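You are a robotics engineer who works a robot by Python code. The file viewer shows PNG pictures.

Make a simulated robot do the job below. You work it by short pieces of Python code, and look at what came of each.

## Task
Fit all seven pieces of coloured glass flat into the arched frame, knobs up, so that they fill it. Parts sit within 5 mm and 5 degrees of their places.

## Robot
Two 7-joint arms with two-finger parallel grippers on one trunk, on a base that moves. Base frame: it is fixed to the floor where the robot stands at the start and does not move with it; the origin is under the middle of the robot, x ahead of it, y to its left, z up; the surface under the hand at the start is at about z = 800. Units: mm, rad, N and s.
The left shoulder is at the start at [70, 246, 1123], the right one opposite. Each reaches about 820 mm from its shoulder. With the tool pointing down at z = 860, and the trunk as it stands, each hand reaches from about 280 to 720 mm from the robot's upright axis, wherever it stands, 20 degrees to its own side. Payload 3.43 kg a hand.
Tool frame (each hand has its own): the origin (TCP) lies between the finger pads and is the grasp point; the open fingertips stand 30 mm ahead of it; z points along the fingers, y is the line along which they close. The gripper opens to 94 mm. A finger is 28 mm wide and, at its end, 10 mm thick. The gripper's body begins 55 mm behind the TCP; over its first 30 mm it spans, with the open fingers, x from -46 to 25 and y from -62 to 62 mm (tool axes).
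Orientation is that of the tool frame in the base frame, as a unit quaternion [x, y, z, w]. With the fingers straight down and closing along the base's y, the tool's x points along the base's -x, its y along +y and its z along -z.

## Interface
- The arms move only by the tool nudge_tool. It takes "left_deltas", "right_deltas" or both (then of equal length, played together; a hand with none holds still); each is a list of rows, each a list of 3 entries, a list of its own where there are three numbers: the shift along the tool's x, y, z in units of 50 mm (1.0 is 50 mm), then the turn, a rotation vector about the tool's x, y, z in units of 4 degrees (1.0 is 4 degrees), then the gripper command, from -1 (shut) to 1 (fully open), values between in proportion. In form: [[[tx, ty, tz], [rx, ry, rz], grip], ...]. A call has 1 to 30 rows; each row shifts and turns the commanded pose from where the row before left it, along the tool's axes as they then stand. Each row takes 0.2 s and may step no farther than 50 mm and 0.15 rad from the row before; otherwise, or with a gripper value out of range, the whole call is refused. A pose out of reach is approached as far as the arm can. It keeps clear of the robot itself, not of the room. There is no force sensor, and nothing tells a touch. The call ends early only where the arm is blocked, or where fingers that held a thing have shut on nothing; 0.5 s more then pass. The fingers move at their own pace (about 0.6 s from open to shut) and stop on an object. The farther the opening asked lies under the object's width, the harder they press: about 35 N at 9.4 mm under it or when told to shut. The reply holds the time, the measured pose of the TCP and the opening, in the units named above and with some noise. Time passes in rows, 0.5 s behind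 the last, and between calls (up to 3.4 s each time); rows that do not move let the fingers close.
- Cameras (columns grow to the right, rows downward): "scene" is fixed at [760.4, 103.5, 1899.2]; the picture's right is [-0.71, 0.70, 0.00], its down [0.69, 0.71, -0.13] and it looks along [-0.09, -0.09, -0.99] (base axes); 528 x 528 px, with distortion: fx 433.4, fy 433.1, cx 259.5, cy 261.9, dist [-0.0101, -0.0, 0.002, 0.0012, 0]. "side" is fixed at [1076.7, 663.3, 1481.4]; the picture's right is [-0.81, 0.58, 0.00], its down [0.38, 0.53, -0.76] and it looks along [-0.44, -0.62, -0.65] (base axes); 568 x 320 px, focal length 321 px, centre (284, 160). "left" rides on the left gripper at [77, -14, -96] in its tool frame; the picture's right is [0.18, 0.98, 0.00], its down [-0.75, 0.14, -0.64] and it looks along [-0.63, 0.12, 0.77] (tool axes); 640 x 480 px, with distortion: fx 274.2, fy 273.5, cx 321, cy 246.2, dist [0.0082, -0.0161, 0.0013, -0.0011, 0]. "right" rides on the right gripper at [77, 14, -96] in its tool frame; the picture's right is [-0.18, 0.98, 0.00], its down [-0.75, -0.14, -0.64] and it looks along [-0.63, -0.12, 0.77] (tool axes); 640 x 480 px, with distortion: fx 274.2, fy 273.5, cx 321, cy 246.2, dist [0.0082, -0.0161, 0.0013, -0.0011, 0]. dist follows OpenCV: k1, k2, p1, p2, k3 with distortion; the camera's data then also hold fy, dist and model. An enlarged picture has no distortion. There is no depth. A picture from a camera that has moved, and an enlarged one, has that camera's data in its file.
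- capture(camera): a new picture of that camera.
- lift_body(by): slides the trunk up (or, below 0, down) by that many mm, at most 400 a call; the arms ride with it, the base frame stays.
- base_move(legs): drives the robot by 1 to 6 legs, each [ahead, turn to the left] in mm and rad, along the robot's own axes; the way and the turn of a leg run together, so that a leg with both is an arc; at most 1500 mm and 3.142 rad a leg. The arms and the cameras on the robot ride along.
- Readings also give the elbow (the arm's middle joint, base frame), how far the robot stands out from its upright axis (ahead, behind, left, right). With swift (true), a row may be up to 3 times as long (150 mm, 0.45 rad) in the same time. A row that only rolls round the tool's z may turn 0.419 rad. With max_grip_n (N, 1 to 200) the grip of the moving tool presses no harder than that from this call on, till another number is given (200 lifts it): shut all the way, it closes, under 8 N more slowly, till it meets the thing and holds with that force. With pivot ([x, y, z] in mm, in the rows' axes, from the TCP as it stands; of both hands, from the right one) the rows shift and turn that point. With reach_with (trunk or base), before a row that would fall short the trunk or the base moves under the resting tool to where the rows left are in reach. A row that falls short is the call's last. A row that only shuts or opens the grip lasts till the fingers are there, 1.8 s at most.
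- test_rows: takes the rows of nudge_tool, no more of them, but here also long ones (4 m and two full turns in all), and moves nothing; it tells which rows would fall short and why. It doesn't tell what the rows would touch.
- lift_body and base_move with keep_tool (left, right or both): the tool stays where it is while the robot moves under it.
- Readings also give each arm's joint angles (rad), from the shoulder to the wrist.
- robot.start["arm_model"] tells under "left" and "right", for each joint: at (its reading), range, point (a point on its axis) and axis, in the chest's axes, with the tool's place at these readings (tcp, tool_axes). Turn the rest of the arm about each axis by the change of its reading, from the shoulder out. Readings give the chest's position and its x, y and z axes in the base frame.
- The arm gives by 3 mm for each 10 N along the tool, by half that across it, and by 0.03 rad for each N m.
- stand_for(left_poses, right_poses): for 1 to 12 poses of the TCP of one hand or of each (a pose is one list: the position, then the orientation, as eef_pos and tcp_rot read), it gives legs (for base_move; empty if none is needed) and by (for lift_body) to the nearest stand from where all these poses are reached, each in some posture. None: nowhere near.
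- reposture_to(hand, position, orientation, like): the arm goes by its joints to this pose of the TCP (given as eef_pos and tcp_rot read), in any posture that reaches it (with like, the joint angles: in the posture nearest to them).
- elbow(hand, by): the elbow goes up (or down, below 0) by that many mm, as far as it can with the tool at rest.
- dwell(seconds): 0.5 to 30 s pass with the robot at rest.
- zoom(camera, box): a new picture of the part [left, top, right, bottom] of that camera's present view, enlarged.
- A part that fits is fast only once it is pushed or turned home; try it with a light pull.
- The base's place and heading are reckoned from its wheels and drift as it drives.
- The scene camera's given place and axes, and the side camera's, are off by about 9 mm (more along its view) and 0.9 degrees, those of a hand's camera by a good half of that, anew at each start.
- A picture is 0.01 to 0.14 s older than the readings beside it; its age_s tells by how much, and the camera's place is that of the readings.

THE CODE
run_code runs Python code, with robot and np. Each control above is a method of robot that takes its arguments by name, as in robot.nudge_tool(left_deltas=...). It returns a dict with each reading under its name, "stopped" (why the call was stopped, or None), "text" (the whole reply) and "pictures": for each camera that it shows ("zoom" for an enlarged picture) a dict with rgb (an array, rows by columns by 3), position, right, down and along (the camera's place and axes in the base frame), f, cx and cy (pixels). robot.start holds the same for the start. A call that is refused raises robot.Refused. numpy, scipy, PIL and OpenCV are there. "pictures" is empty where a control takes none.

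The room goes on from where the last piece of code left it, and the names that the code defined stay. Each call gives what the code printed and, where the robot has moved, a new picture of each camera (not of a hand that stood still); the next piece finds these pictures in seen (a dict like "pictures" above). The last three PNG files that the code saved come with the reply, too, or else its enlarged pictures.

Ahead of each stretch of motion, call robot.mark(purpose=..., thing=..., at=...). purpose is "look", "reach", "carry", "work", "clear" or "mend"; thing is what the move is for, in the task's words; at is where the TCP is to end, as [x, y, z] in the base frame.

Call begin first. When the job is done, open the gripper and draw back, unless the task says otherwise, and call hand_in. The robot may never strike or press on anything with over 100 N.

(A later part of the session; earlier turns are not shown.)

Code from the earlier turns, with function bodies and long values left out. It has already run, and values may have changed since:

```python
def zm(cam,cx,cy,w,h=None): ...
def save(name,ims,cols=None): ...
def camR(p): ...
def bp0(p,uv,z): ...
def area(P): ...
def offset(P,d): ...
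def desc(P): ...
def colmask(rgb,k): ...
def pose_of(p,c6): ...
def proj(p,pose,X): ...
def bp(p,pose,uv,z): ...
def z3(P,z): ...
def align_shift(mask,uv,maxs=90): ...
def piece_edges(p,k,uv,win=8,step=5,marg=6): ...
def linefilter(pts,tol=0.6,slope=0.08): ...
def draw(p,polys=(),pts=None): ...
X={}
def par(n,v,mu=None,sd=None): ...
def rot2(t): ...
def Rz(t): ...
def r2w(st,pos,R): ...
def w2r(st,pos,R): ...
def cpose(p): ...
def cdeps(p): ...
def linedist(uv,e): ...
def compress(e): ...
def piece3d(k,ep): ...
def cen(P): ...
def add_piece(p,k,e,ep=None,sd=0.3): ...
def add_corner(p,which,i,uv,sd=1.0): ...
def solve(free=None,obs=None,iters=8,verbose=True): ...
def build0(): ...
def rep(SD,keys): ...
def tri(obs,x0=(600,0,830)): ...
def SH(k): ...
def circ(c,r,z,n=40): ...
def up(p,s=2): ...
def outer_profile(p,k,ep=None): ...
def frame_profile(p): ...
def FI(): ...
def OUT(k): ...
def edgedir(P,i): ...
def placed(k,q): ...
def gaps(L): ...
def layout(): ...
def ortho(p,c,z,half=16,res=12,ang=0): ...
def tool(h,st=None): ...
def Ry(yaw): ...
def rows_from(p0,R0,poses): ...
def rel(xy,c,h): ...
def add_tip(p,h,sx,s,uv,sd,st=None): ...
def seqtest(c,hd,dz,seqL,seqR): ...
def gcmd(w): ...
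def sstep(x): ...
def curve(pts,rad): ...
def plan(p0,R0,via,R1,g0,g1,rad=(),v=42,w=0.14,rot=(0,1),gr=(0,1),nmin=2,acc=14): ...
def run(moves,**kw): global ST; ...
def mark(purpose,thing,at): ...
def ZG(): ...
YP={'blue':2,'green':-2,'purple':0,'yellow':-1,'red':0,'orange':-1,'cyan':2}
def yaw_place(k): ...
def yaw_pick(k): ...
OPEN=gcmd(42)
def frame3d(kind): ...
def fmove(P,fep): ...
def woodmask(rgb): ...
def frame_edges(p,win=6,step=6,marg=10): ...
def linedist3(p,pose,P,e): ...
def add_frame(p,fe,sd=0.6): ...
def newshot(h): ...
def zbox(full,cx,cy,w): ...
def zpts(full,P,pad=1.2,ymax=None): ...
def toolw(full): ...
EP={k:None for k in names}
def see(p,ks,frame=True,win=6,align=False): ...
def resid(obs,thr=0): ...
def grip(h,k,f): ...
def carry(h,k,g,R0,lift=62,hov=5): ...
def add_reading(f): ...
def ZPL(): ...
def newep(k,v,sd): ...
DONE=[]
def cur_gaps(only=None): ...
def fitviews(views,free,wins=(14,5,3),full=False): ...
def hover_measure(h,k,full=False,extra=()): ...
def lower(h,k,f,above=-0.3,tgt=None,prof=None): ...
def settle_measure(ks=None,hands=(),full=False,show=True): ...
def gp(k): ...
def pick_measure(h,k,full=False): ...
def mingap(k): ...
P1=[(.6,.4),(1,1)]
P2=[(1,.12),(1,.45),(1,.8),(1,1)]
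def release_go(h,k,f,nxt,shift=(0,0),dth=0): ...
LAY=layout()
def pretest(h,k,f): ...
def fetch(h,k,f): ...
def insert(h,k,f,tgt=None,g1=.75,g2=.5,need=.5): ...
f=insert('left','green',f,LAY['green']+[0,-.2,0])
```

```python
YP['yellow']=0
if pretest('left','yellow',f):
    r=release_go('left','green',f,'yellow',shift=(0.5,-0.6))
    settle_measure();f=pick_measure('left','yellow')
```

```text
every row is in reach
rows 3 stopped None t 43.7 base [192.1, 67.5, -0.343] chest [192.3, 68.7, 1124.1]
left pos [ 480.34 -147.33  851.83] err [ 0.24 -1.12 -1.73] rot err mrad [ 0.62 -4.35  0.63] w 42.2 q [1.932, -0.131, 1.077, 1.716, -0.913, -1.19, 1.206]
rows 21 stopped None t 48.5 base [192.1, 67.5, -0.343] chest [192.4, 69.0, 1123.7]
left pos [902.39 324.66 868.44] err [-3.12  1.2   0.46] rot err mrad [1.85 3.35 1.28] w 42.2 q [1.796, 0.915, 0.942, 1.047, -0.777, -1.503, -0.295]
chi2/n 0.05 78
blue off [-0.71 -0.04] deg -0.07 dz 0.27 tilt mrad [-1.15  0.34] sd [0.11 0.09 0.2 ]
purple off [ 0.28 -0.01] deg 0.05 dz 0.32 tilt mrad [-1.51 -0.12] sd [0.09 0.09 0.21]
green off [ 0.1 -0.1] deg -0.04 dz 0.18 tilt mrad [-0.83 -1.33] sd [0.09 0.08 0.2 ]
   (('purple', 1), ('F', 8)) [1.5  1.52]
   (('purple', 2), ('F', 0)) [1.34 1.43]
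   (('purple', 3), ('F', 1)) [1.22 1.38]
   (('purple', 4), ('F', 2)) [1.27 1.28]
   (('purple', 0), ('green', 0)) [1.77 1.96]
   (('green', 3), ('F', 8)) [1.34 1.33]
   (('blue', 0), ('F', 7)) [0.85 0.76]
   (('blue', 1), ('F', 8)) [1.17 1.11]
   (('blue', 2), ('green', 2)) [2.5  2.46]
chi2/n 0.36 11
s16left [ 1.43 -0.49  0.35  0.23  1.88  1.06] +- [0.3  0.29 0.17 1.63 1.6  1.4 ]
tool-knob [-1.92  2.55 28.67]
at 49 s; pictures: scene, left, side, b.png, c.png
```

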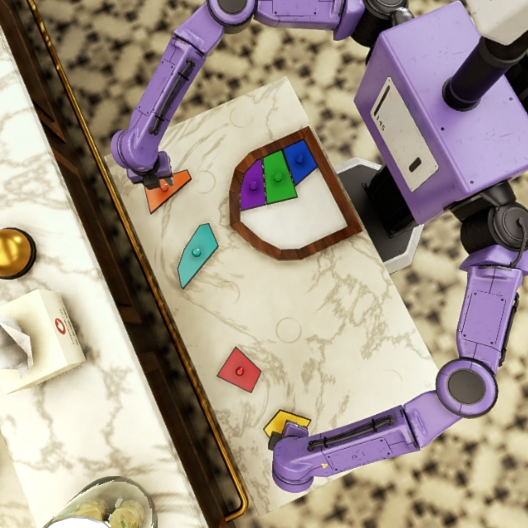

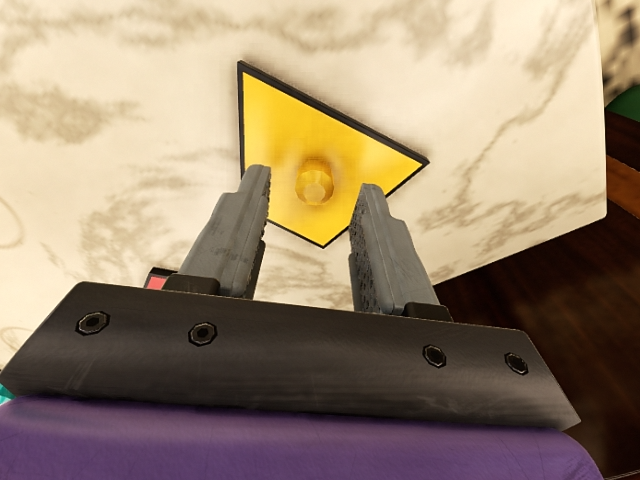

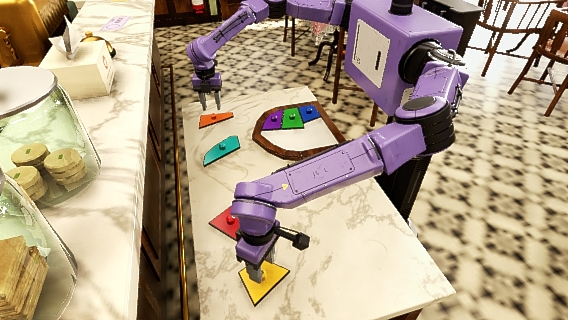

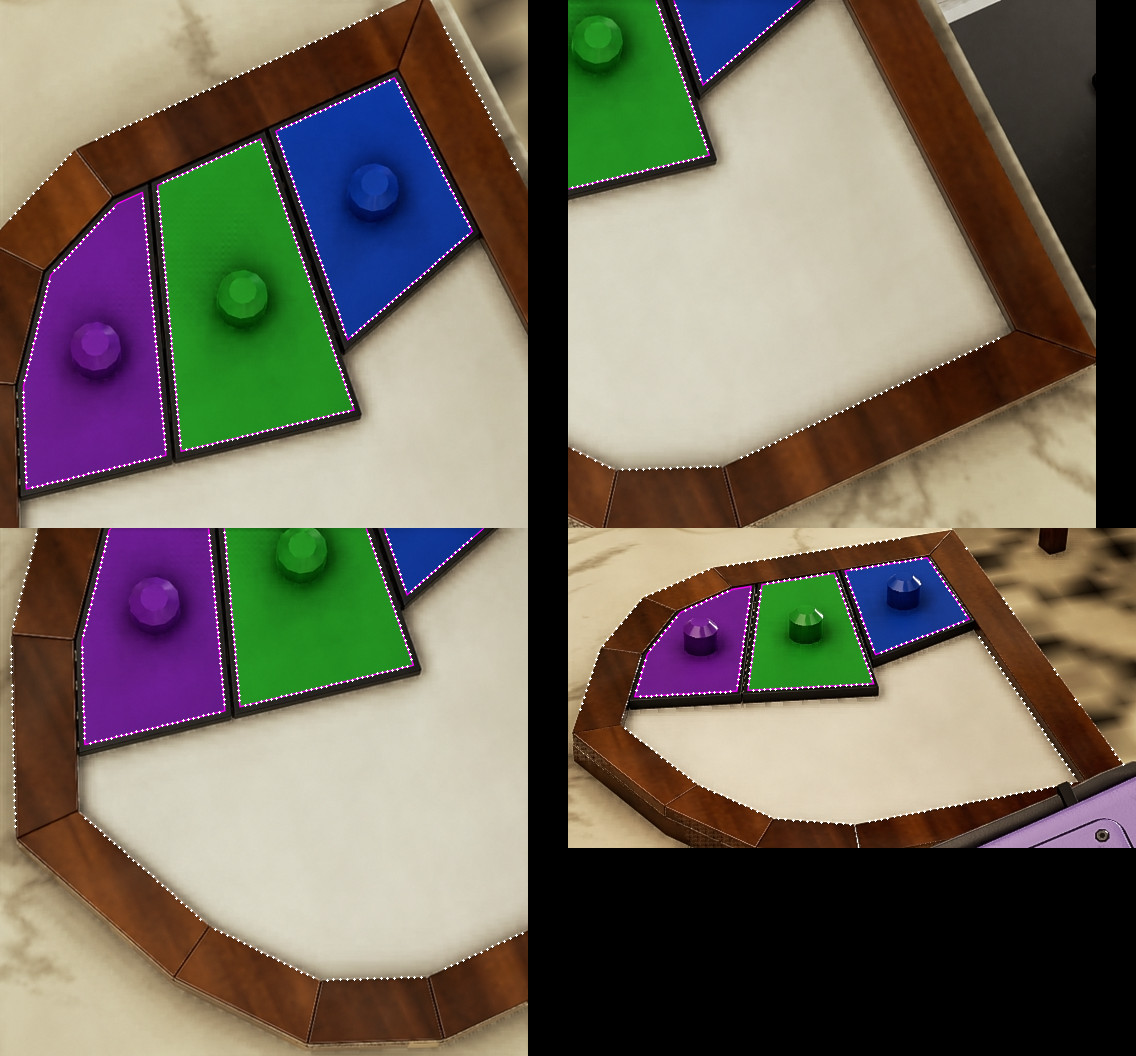

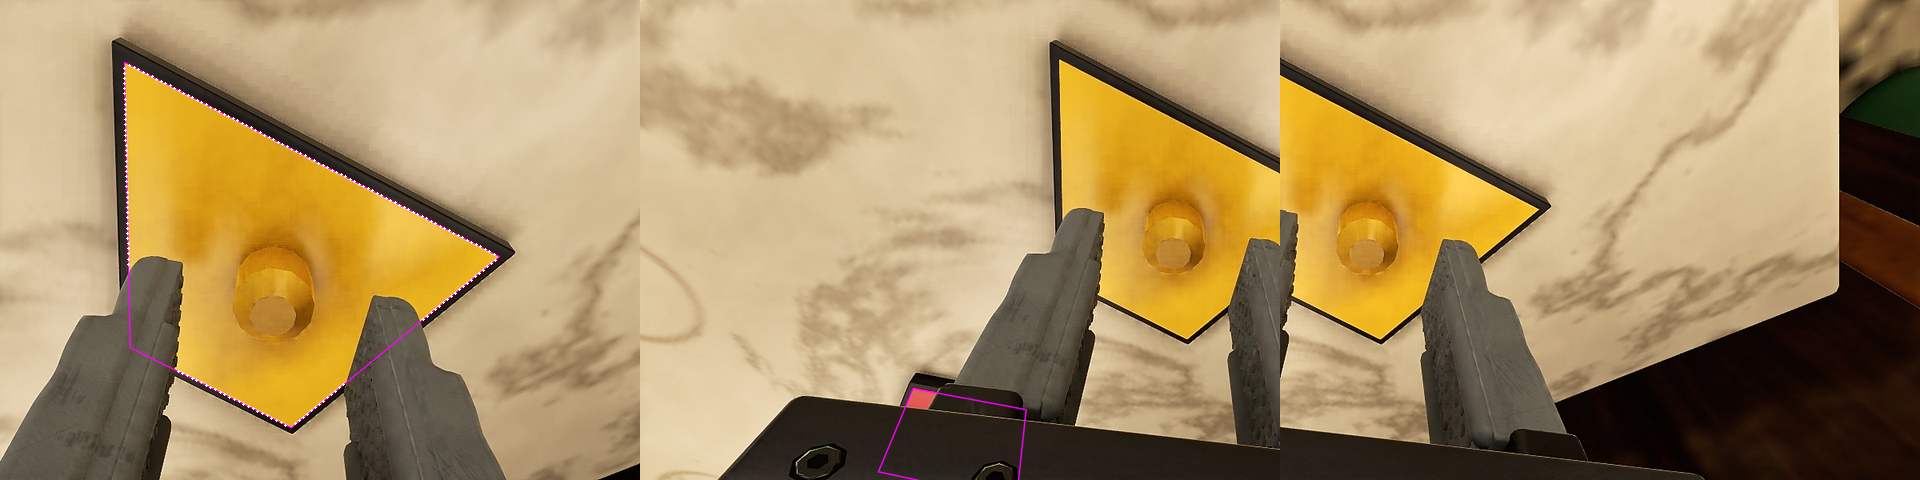

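```python
f=fetch('left','yellow',f)
```

```text
every row is in reach
rows 6 stopped None t 50.2 base [192.1, 67.5, -0.343] chest [192.3, 69.2, 1123.8]
left pos [903.99 321.15 838.54] err [-1.52 -2.31 -1.44] rot err mrad [0.15 4.4  1.28] w 21.2 q [1.73, 0.88, 0.934, 1.004, -0.777, -1.429, -0.337]
rows 22 stopped None t 55.1 base [192.1, 67.5, -0.343] chest [192.2, 68.7, 1123.5]
left pos [436.31 -55.4  863.8 ] err [ 1.14 -1.7  -1.73] rot err mrad [-0.38 -4.06 -0.22] w 21.2 q [2.147, -0.012, 1.035, 2.142, -1.007, -0.998, 2.416]
chi2/n 0.22 77
s17left [-1.34 -0.58  0.11  1.86 -1.85 -0.22] +- [0.17 0.17 0.06 0.87 0.64 0.51]
e15yellow [ 435.5   -56.67  833.79    1.05   -1.23 1034.56] +- [0.06 0.09 0.12 3.37 2.76 1.3 ]
off target [ 0.34 -2.98] deg -0.2286243568616349 above seat 12.040243090261015 in hand [ 0.31 -0.45 30.75]
   (('yellow', 1), ('F', 7)) [2.91 2.46]
   (('blue', 3), ('yellow', 2)) [-1.19 -1.08]
   (('yellow', 3), ('green', 2)) [0.4  0.29]
at 55 s; pictures: scene, left, side, a.png
```

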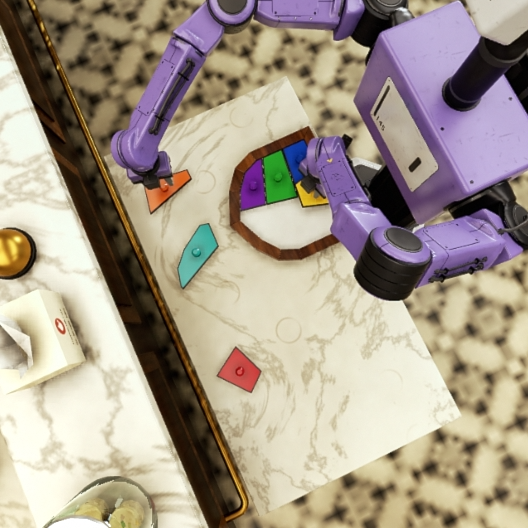

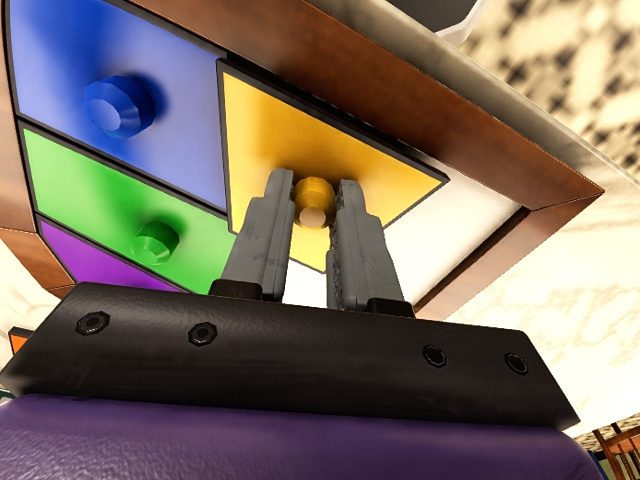

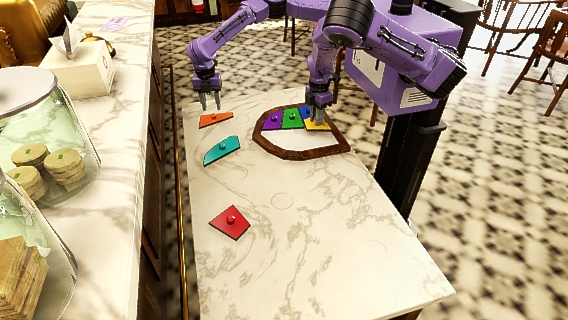

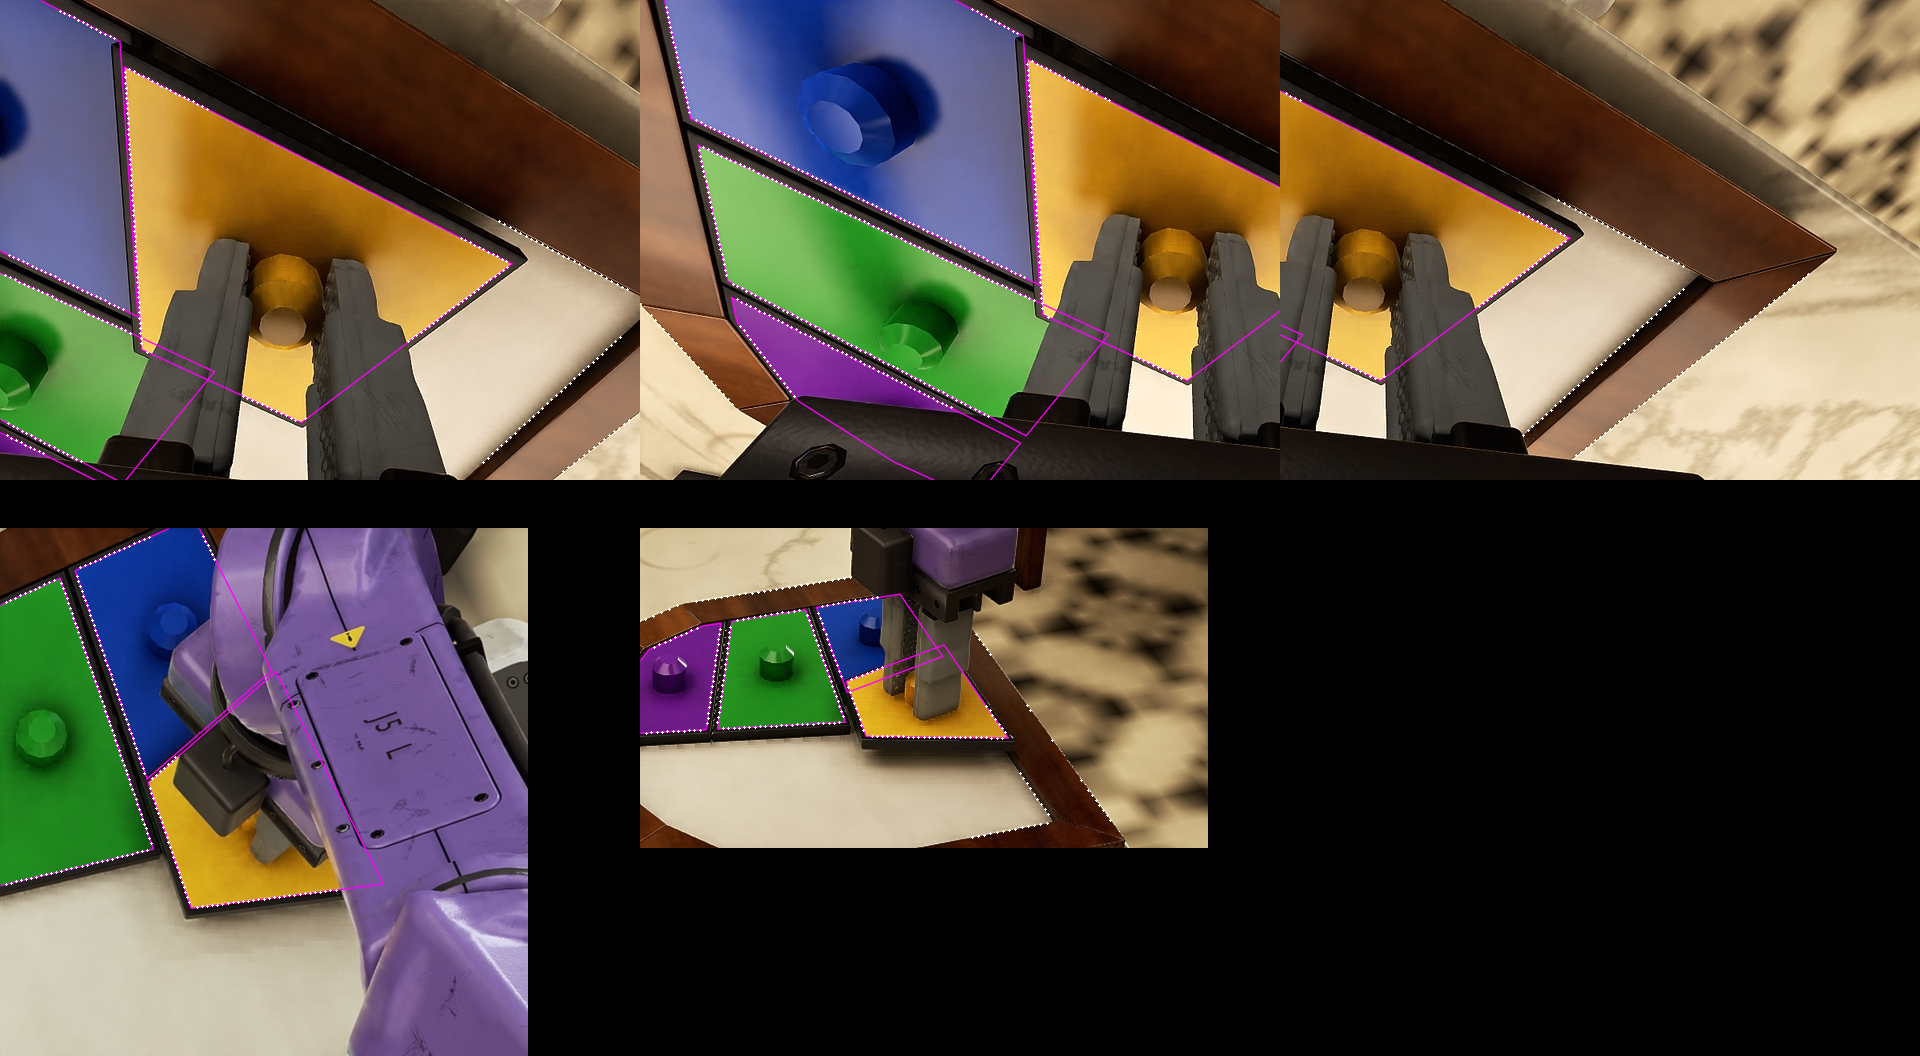

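```python
f=insert('left','yellow',f,LAY['yellow']+[-.3,-.1,0],g1=.8)
```

```text
move [-0.51  2.3 ] -2.7402430902610604 0.18289948548930793
rows 2 stopped None t 55.9 base [192.1, 67.5, -0.343] chest [192.3, 68.8, 1123.5]
left pos [434.71 -53.6  861.4 ] err [-0.51  0.33 -0.4 ] rot err mrad [ 0.24 -2.1   6.59] w 21.2 q [2.15, -0.014, 1.026, 2.149, -1.018, -0.984, 2.428]
chi2/n 0.23 81
s18left [ 0.41 -0.62  1.07  2.06 -1.37 -2.51] +- [0.1  0.15 0.06 0.81 0.48 0.49]
e16yellow [ 434.83  -53.87  831.02    2.42   -0.62 1044.02] +- [0.06 0.07 0.12 3.33 2.75 1.3 ]
off target [-0.34 -0.17] deg 0.31355549541843025 above seat 9.277979793876511 in hand [ 0.32 -0.51 30.75]
   (('yellow', 1), ('F', 7)) [0.84 1.45]
   (('blue', 3), ('yellow', 2)) [1.85 1.21]
   (('yellow', 3), ('green', 2)) [1.97 2.13]
move [0.02 0.04] -9.477979793876557 -0.15677774770921513
rows 4 stopped None t 57.0 base [192.1, 67.5, -0.343] chest [192.3, 68.9, 1123.5]
left pos [434.91 -52.9  852.  ] err [-0.2   0.41 -0.3 ] rot err mrad [0.85 0.62 1.42] w 21.2 q [2.136, -0.031, 1.007, 2.142, -1.047, -0.96, 2.433]
chi2/n 0.34 77
s19left [-0.42 -0.17 -0.06  0.72  0.97  0.85] +- [0.1  0.18 0.06 1.06 0.46 0.47]
e17yellow [ 434.95  -54.05  822.38    3.94   -0.59 1044.17] +- [0.05 0.08 0.12 3.44 2.83 1.34]
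off target [-0.22 -0.36] deg 0.32213679369007137 above seat 0.6320852963257266 in hand [ 0.38 -0.57 30.73]
   (('yellow', 1), ('F', 7)) [1.   1.63]
   (('blue', 3), ('yellow', 2)) [1.67 1.02]
   (('yellow', 3), ('green', 2)) [1.78 1.95]
at 57 s; pictures: scene, left, side, a.png
```

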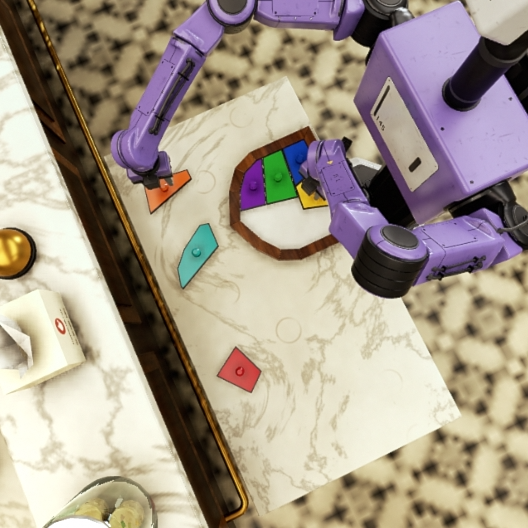

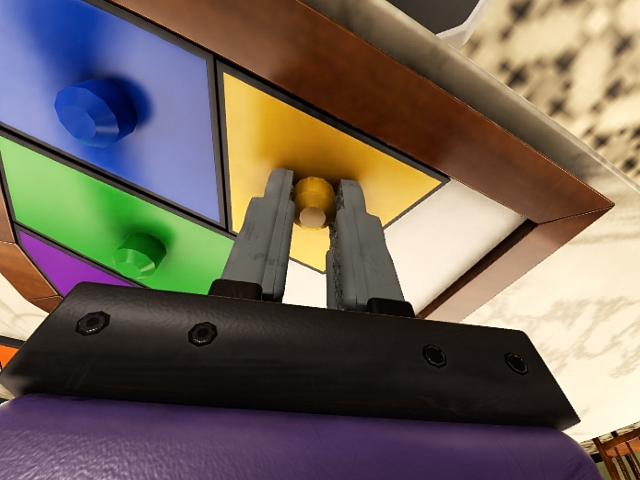

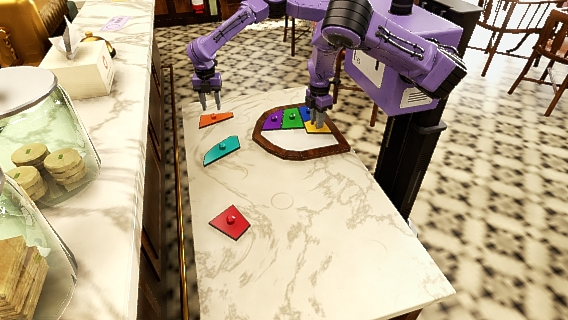

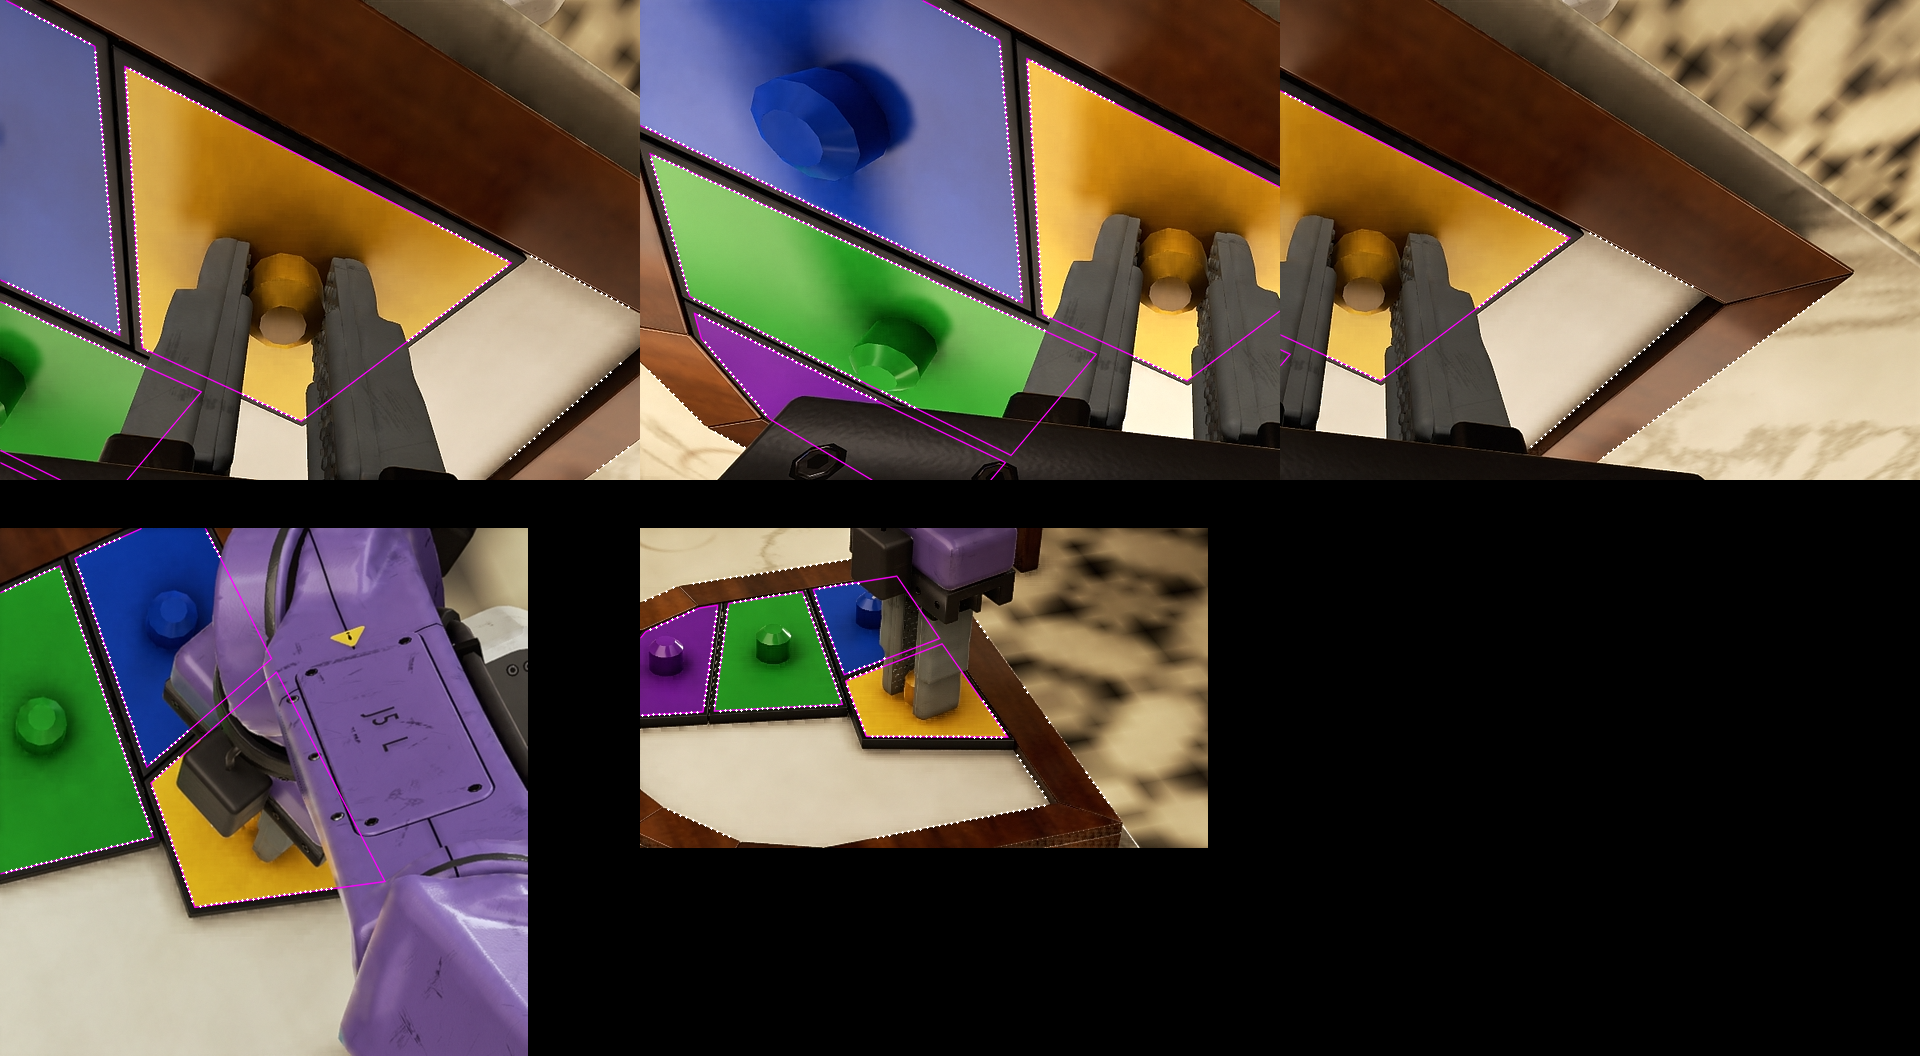

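```python
if pretest('left','red',f):
    r=release_go('left','yellow',f,'red')
    settle_measure();f=pick_measure('left','red')
```

```text
every row is in reach
rows 1 stopped None t 57.6 base [192.1, 67.5, -0.343] chest [192.1, 68.9, 1123.5]
left pos [434.81 -53.   851.6 ] err [-0.48  0.46 -1.51] rot err mrad [ 0.98 -1.68 -7.02] w 41.9 q [2.135, -0.031, 1.007, 2.14, -1.045, -0.962, 2.424]
rows 17 stopped None t 61.8 base [192.1, 67.5, -0.343] chest [192.3, 69.0, 1124.0]
left pos [889.75 141.37 867.28] err [ 0.8  -1.77 -0.69] rot err mrad [ 2.4  -3.67 -2.24] w 41.9 q [1.712, 0.602, 1.073, 1.045, -0.81, -1.517, 0.195]
chi2/n 0.09 86
blue off [-0.7  -0.03] deg -0.07 dz 0.32 tilt mrad [-1.12 -0.52] sd [0.18 0.14 0.47]
purple off [0.33 0.06] deg 0.07 dz 0.53 tilt mrad [-1.48 -3.73] sd [0.16 0.17 0.52]
green off [ 0.14 -0.06] deg -0.05 dz 0.33 tilt mrad [ 0.26 -1.87] sd [0.16 0.14 0.49]
yellow off [-0.36 -0.39] deg 0.38 dz -0.13 tilt mrad [-1.94 -0.71] sd [0.37 0.21 1.26]
   (('purple', 1), ('F', 8)) [1.56 1.59]
   (('purple', 2), ('F', 0)) [1.38 1.49]
   (('purple', 3), ('F', 1)) [1.23 1.41]
   (('purple', 4), ('F', 2)) [1.28 1.31]
   (('purple', 0), ('green', 0)) [1.74 1.99]
   (('green', 3), ('F', 8)) [1.4  1.38]
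   (('blue', 0), ('F', 7)) [0.86 0.77]
   (('yellow', 1), ('F', 7)) [0.82 1.57]
   (('blue', 1), ('F', 8)) [1.18 1.12]
   (('blue', 2), ('green', 2)) [2.5  2.48]
   (('blue', 3), ('yellow', 2)) [1.65 0.92]
   (('yellow', 3), ('green', 2)) [1.89 2.08]
chi2/n 0.07 15
s20left [ 1.19  0.08  0.04 -0.29  1.61  0.25] +- [0.2  0.3  0.15 1.62 1.27 0.92]
tool-knob [ 1.37 -1.25 27.38]
at 62 s; pictures: scene, left, side, b.png, c.png
```

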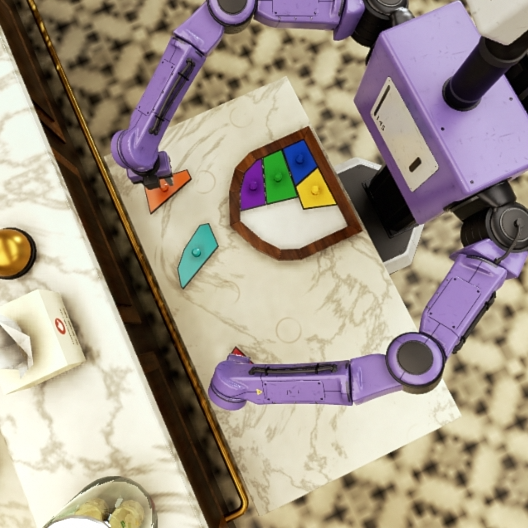

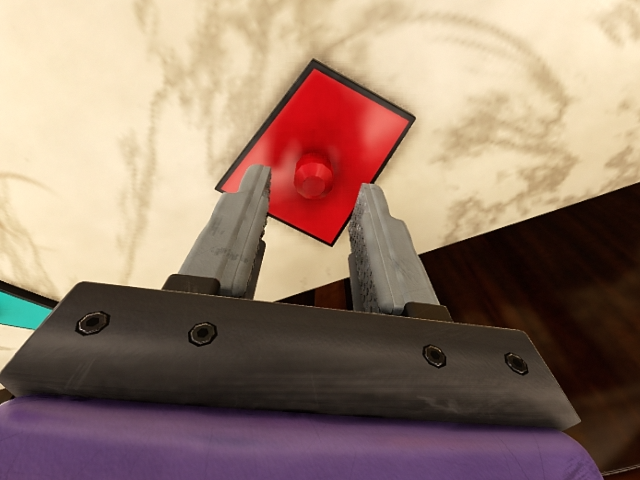

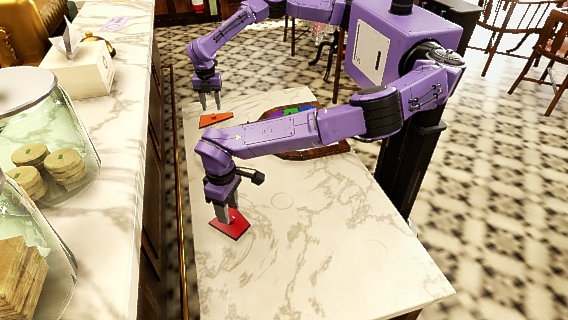

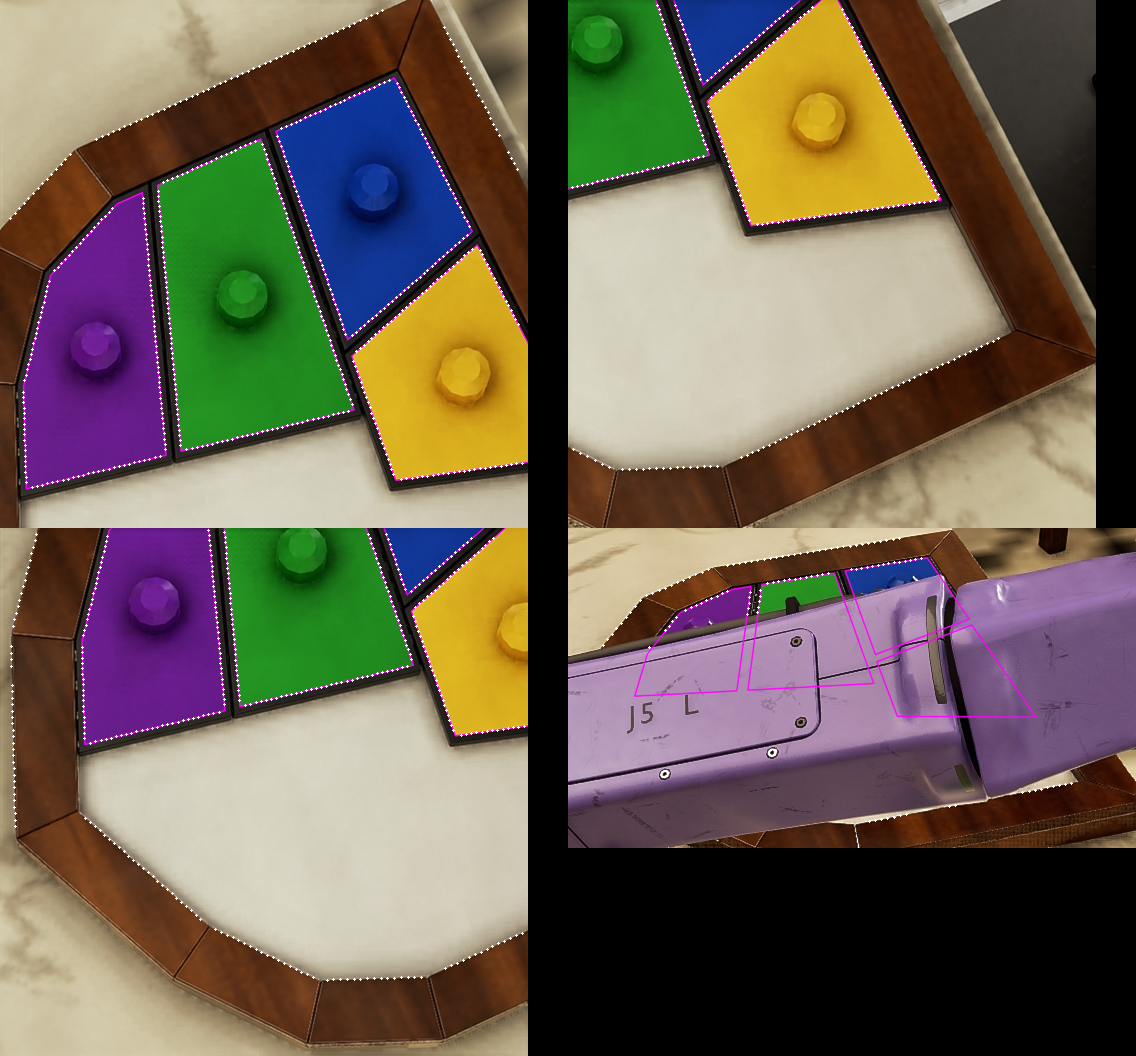

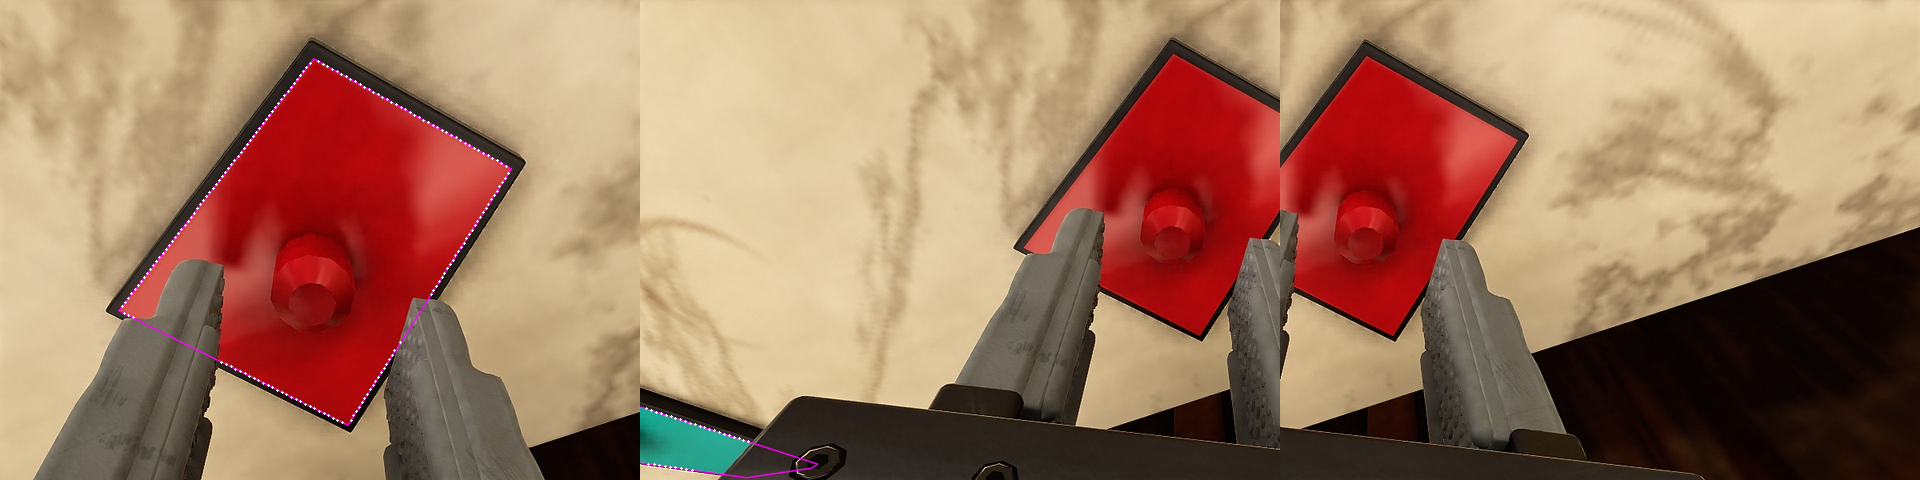

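```python
f=fetch('left','red',f)
```

```text
every row is in reach
rows 6 stopped None t 63.8 base [192.1, 67.5, -0.343] chest [192.3, 68.9, 1123.4]
left pos [888.96 141.46 839.68] err [ 0.   -1.68 -0.29] rot err mrad [-1.11  2.63 -2.24] w 20.9 q [1.651, 0.593, 1.089, 1.023, -0.846, -1.473, 0.173]
rows 17 stopped None t 67.8 base [192.1, 67.5, -0.343] chest [192.4, 69.0, 1123.9]
left pos [470.46  18.08 865.89] err [-1.25 -1.04  0.36] rot err mrad [-2.18  2.   -8.22] w 20.9 q [2.142, 0.304, 0.937, 2.353, -1.152, -1.042, 2.367]
chi2/n 0.24 67
s21left [-0.3  -1.92 -0.67 -0.77 -0.59 -3.18] +- [0.17 0.17 0.11 1.01 0.92 0.57]
e22red [470.54  18.61 834.32  -8.13   3.84 881.51] +- [0.07 0.07 0.1  2.35 2.78 1.37]
off target [-1.17 -0.51] deg -0.22167491430589548 above seat 12.570680378438396 in hand [ 0.42 -0.41 31.7 ]
   (('red', 1), ('F', 7)) [0.63 0.42]
   (('red', 0), ('F', 6)) [2.5  2.01]
   (('red', 2), ('yellow', 0)) [1.57 0.71]
at 68 s; pictures: scene, left, side, a.png
```

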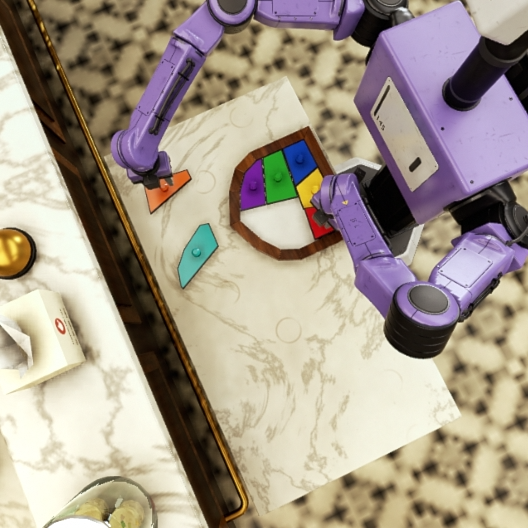

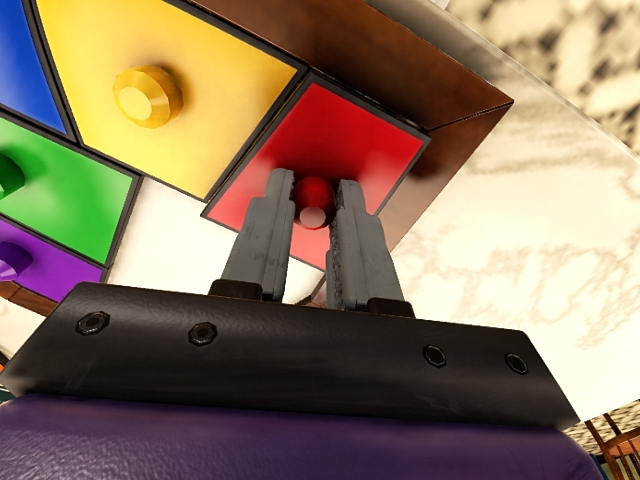

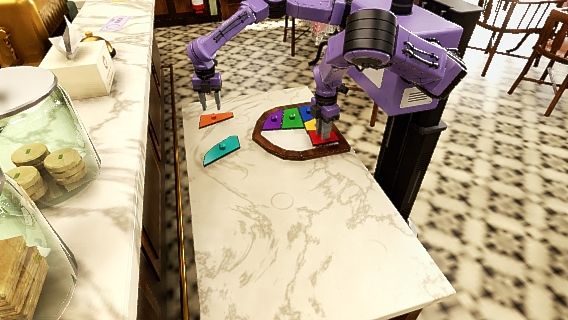

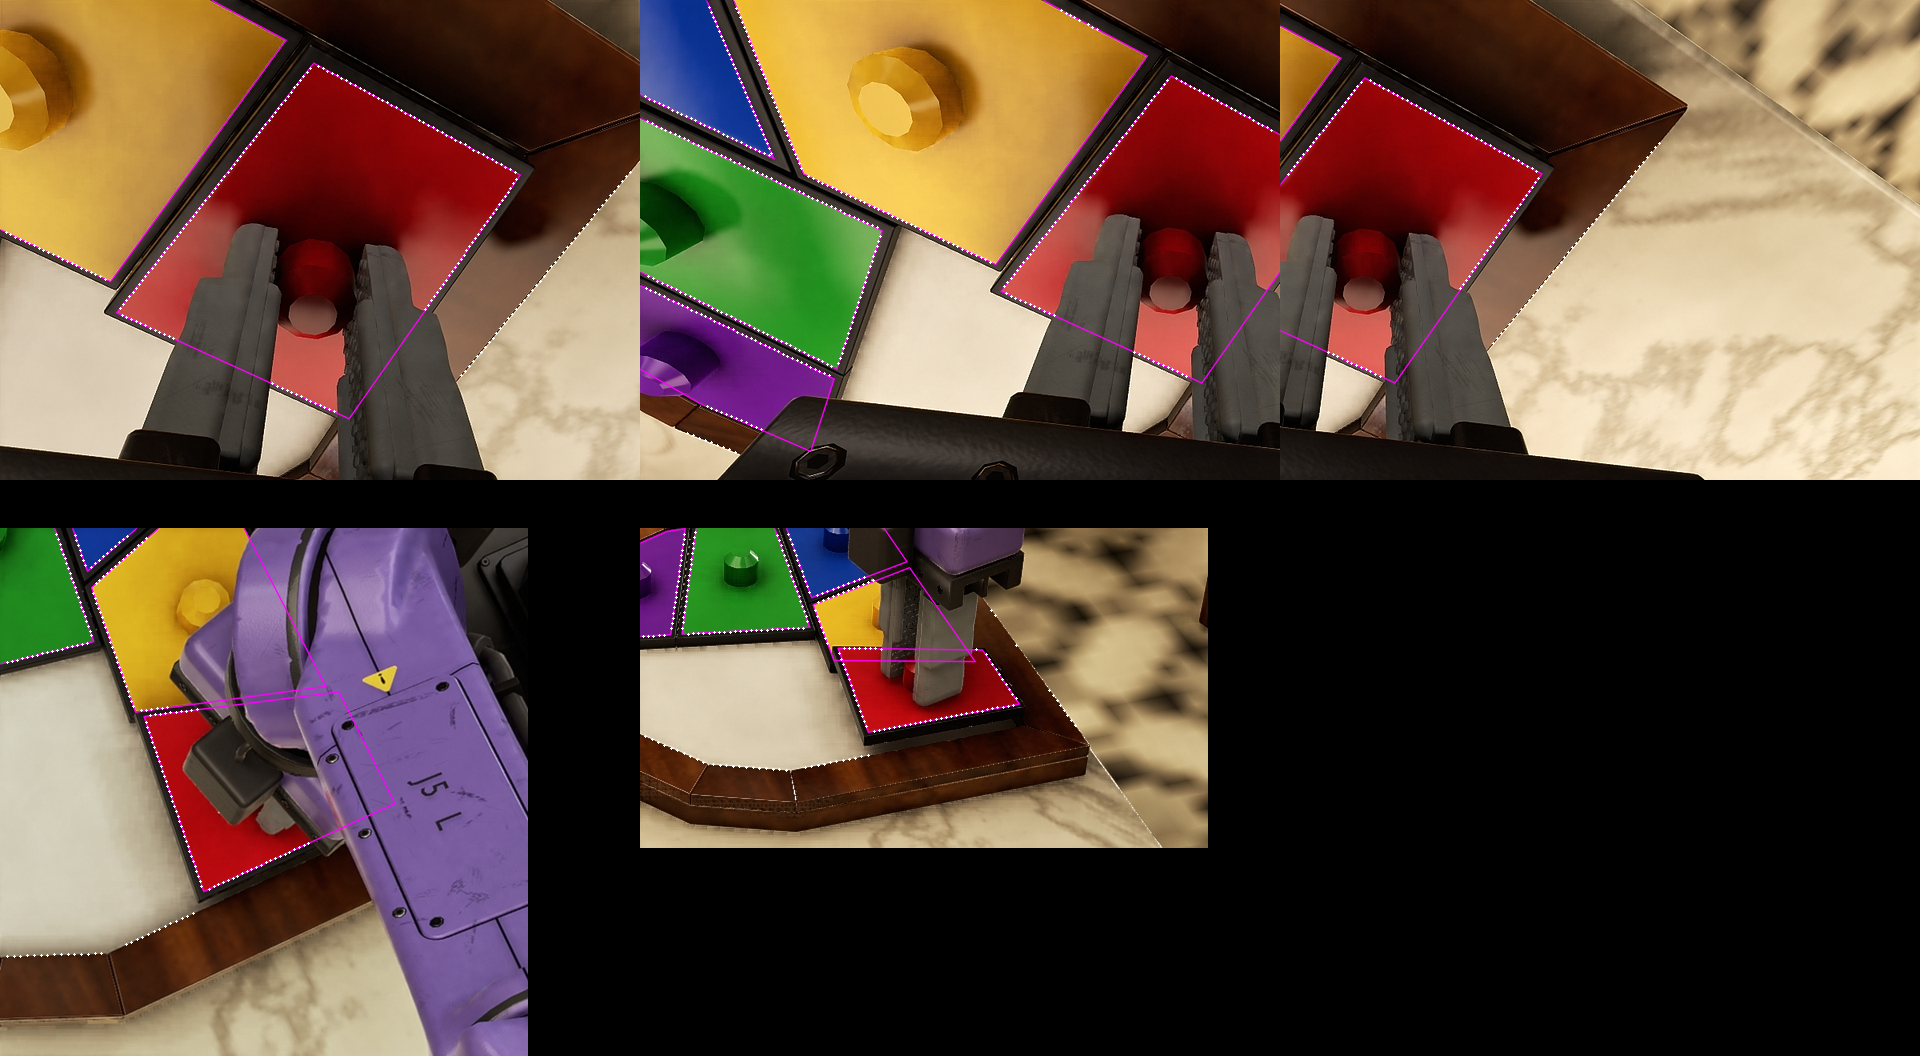

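```python
f=insert('left','red',f,LAY['red']+[-.2,0,0],g1=.7)
```

```text
move [0.68 0.36] -3.270680378438442 0.1551724400141262
rows 2 stopped None t 68.7 base [192.1, 67.5, -0.343] chest [192.4, 69.0, 1123.9]
left pos [471.66  19.98 862.48] err [-0.13  0.41 -0.26] rot err mrad [4.93 0.12 2.84] w 20.9 q [2.135, 0.297, 0.929, 2.347, -1.164, -1.033, 2.375]
chi2/n 0.22 69
s22left [ 0.19 -0.94 -0.47  0.14  0.27 -4.87] +- [0.17 0.16 0.1  0.99 0.92 0.56]
e23red [471.3   18.94 830.98  -7.68   4.08 890.31] +- [0.06 0.07 0.1  2.36 2.75 1.37]
off target [-0.41 -0.18] deg 0.2824833605421297 above seat 9.23561260353165 in hand [ 0.41 -0.42 31.7 ]
   (('red', 1), ('F', 7)) [0.93 1.23]
   (('red', 0), ('F', 6)) [1.52 1.88]
   (('red', 2), ('yellow', 0)) [1.95 1.87]
move [0.1  0.09] -9.435612603531695 -0.14124168027106168
rows 4 stopped None t 70.6 base [192.1, 67.5, -0.343] chest [192.4, 68.9, 1123.4]
left pos [471.66  19.37 851.69] err [-0.29 -0.25 -1.56] rot err mrad [ 4.14 -1.93 -0.65] w 20.9 q [2.114, 0.29, 0.915, 2.342, -1.204, -1.026, 2.393]
chi2/n 0.28 81
s23left [ 0.05 -0.08 -0.1  -0.65 -1.09 -4.07] +- [0.1  0.11 0.08 0.81 0.65 0.5 ]
e24red [471.64  19.15 821.87  -9.03   3.65 890.34] +- [0.05 0.05 0.1  2.35 2.63 1.24]
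off target [-0.07  0.03] deg 0.2841402012026375 above seat 0.11917049842429606 in hand [ 0.42 -0.42 31.67]
   (('red', 1), ('F', 7)) [1.18 1.49]
   (('red', 0), ('F', 6)) [1.22 1.58]
   (('red', 2), ('yellow', 0)) [2.32 2.24]
at 71 s; pictures: scene, left, side, a.png
```

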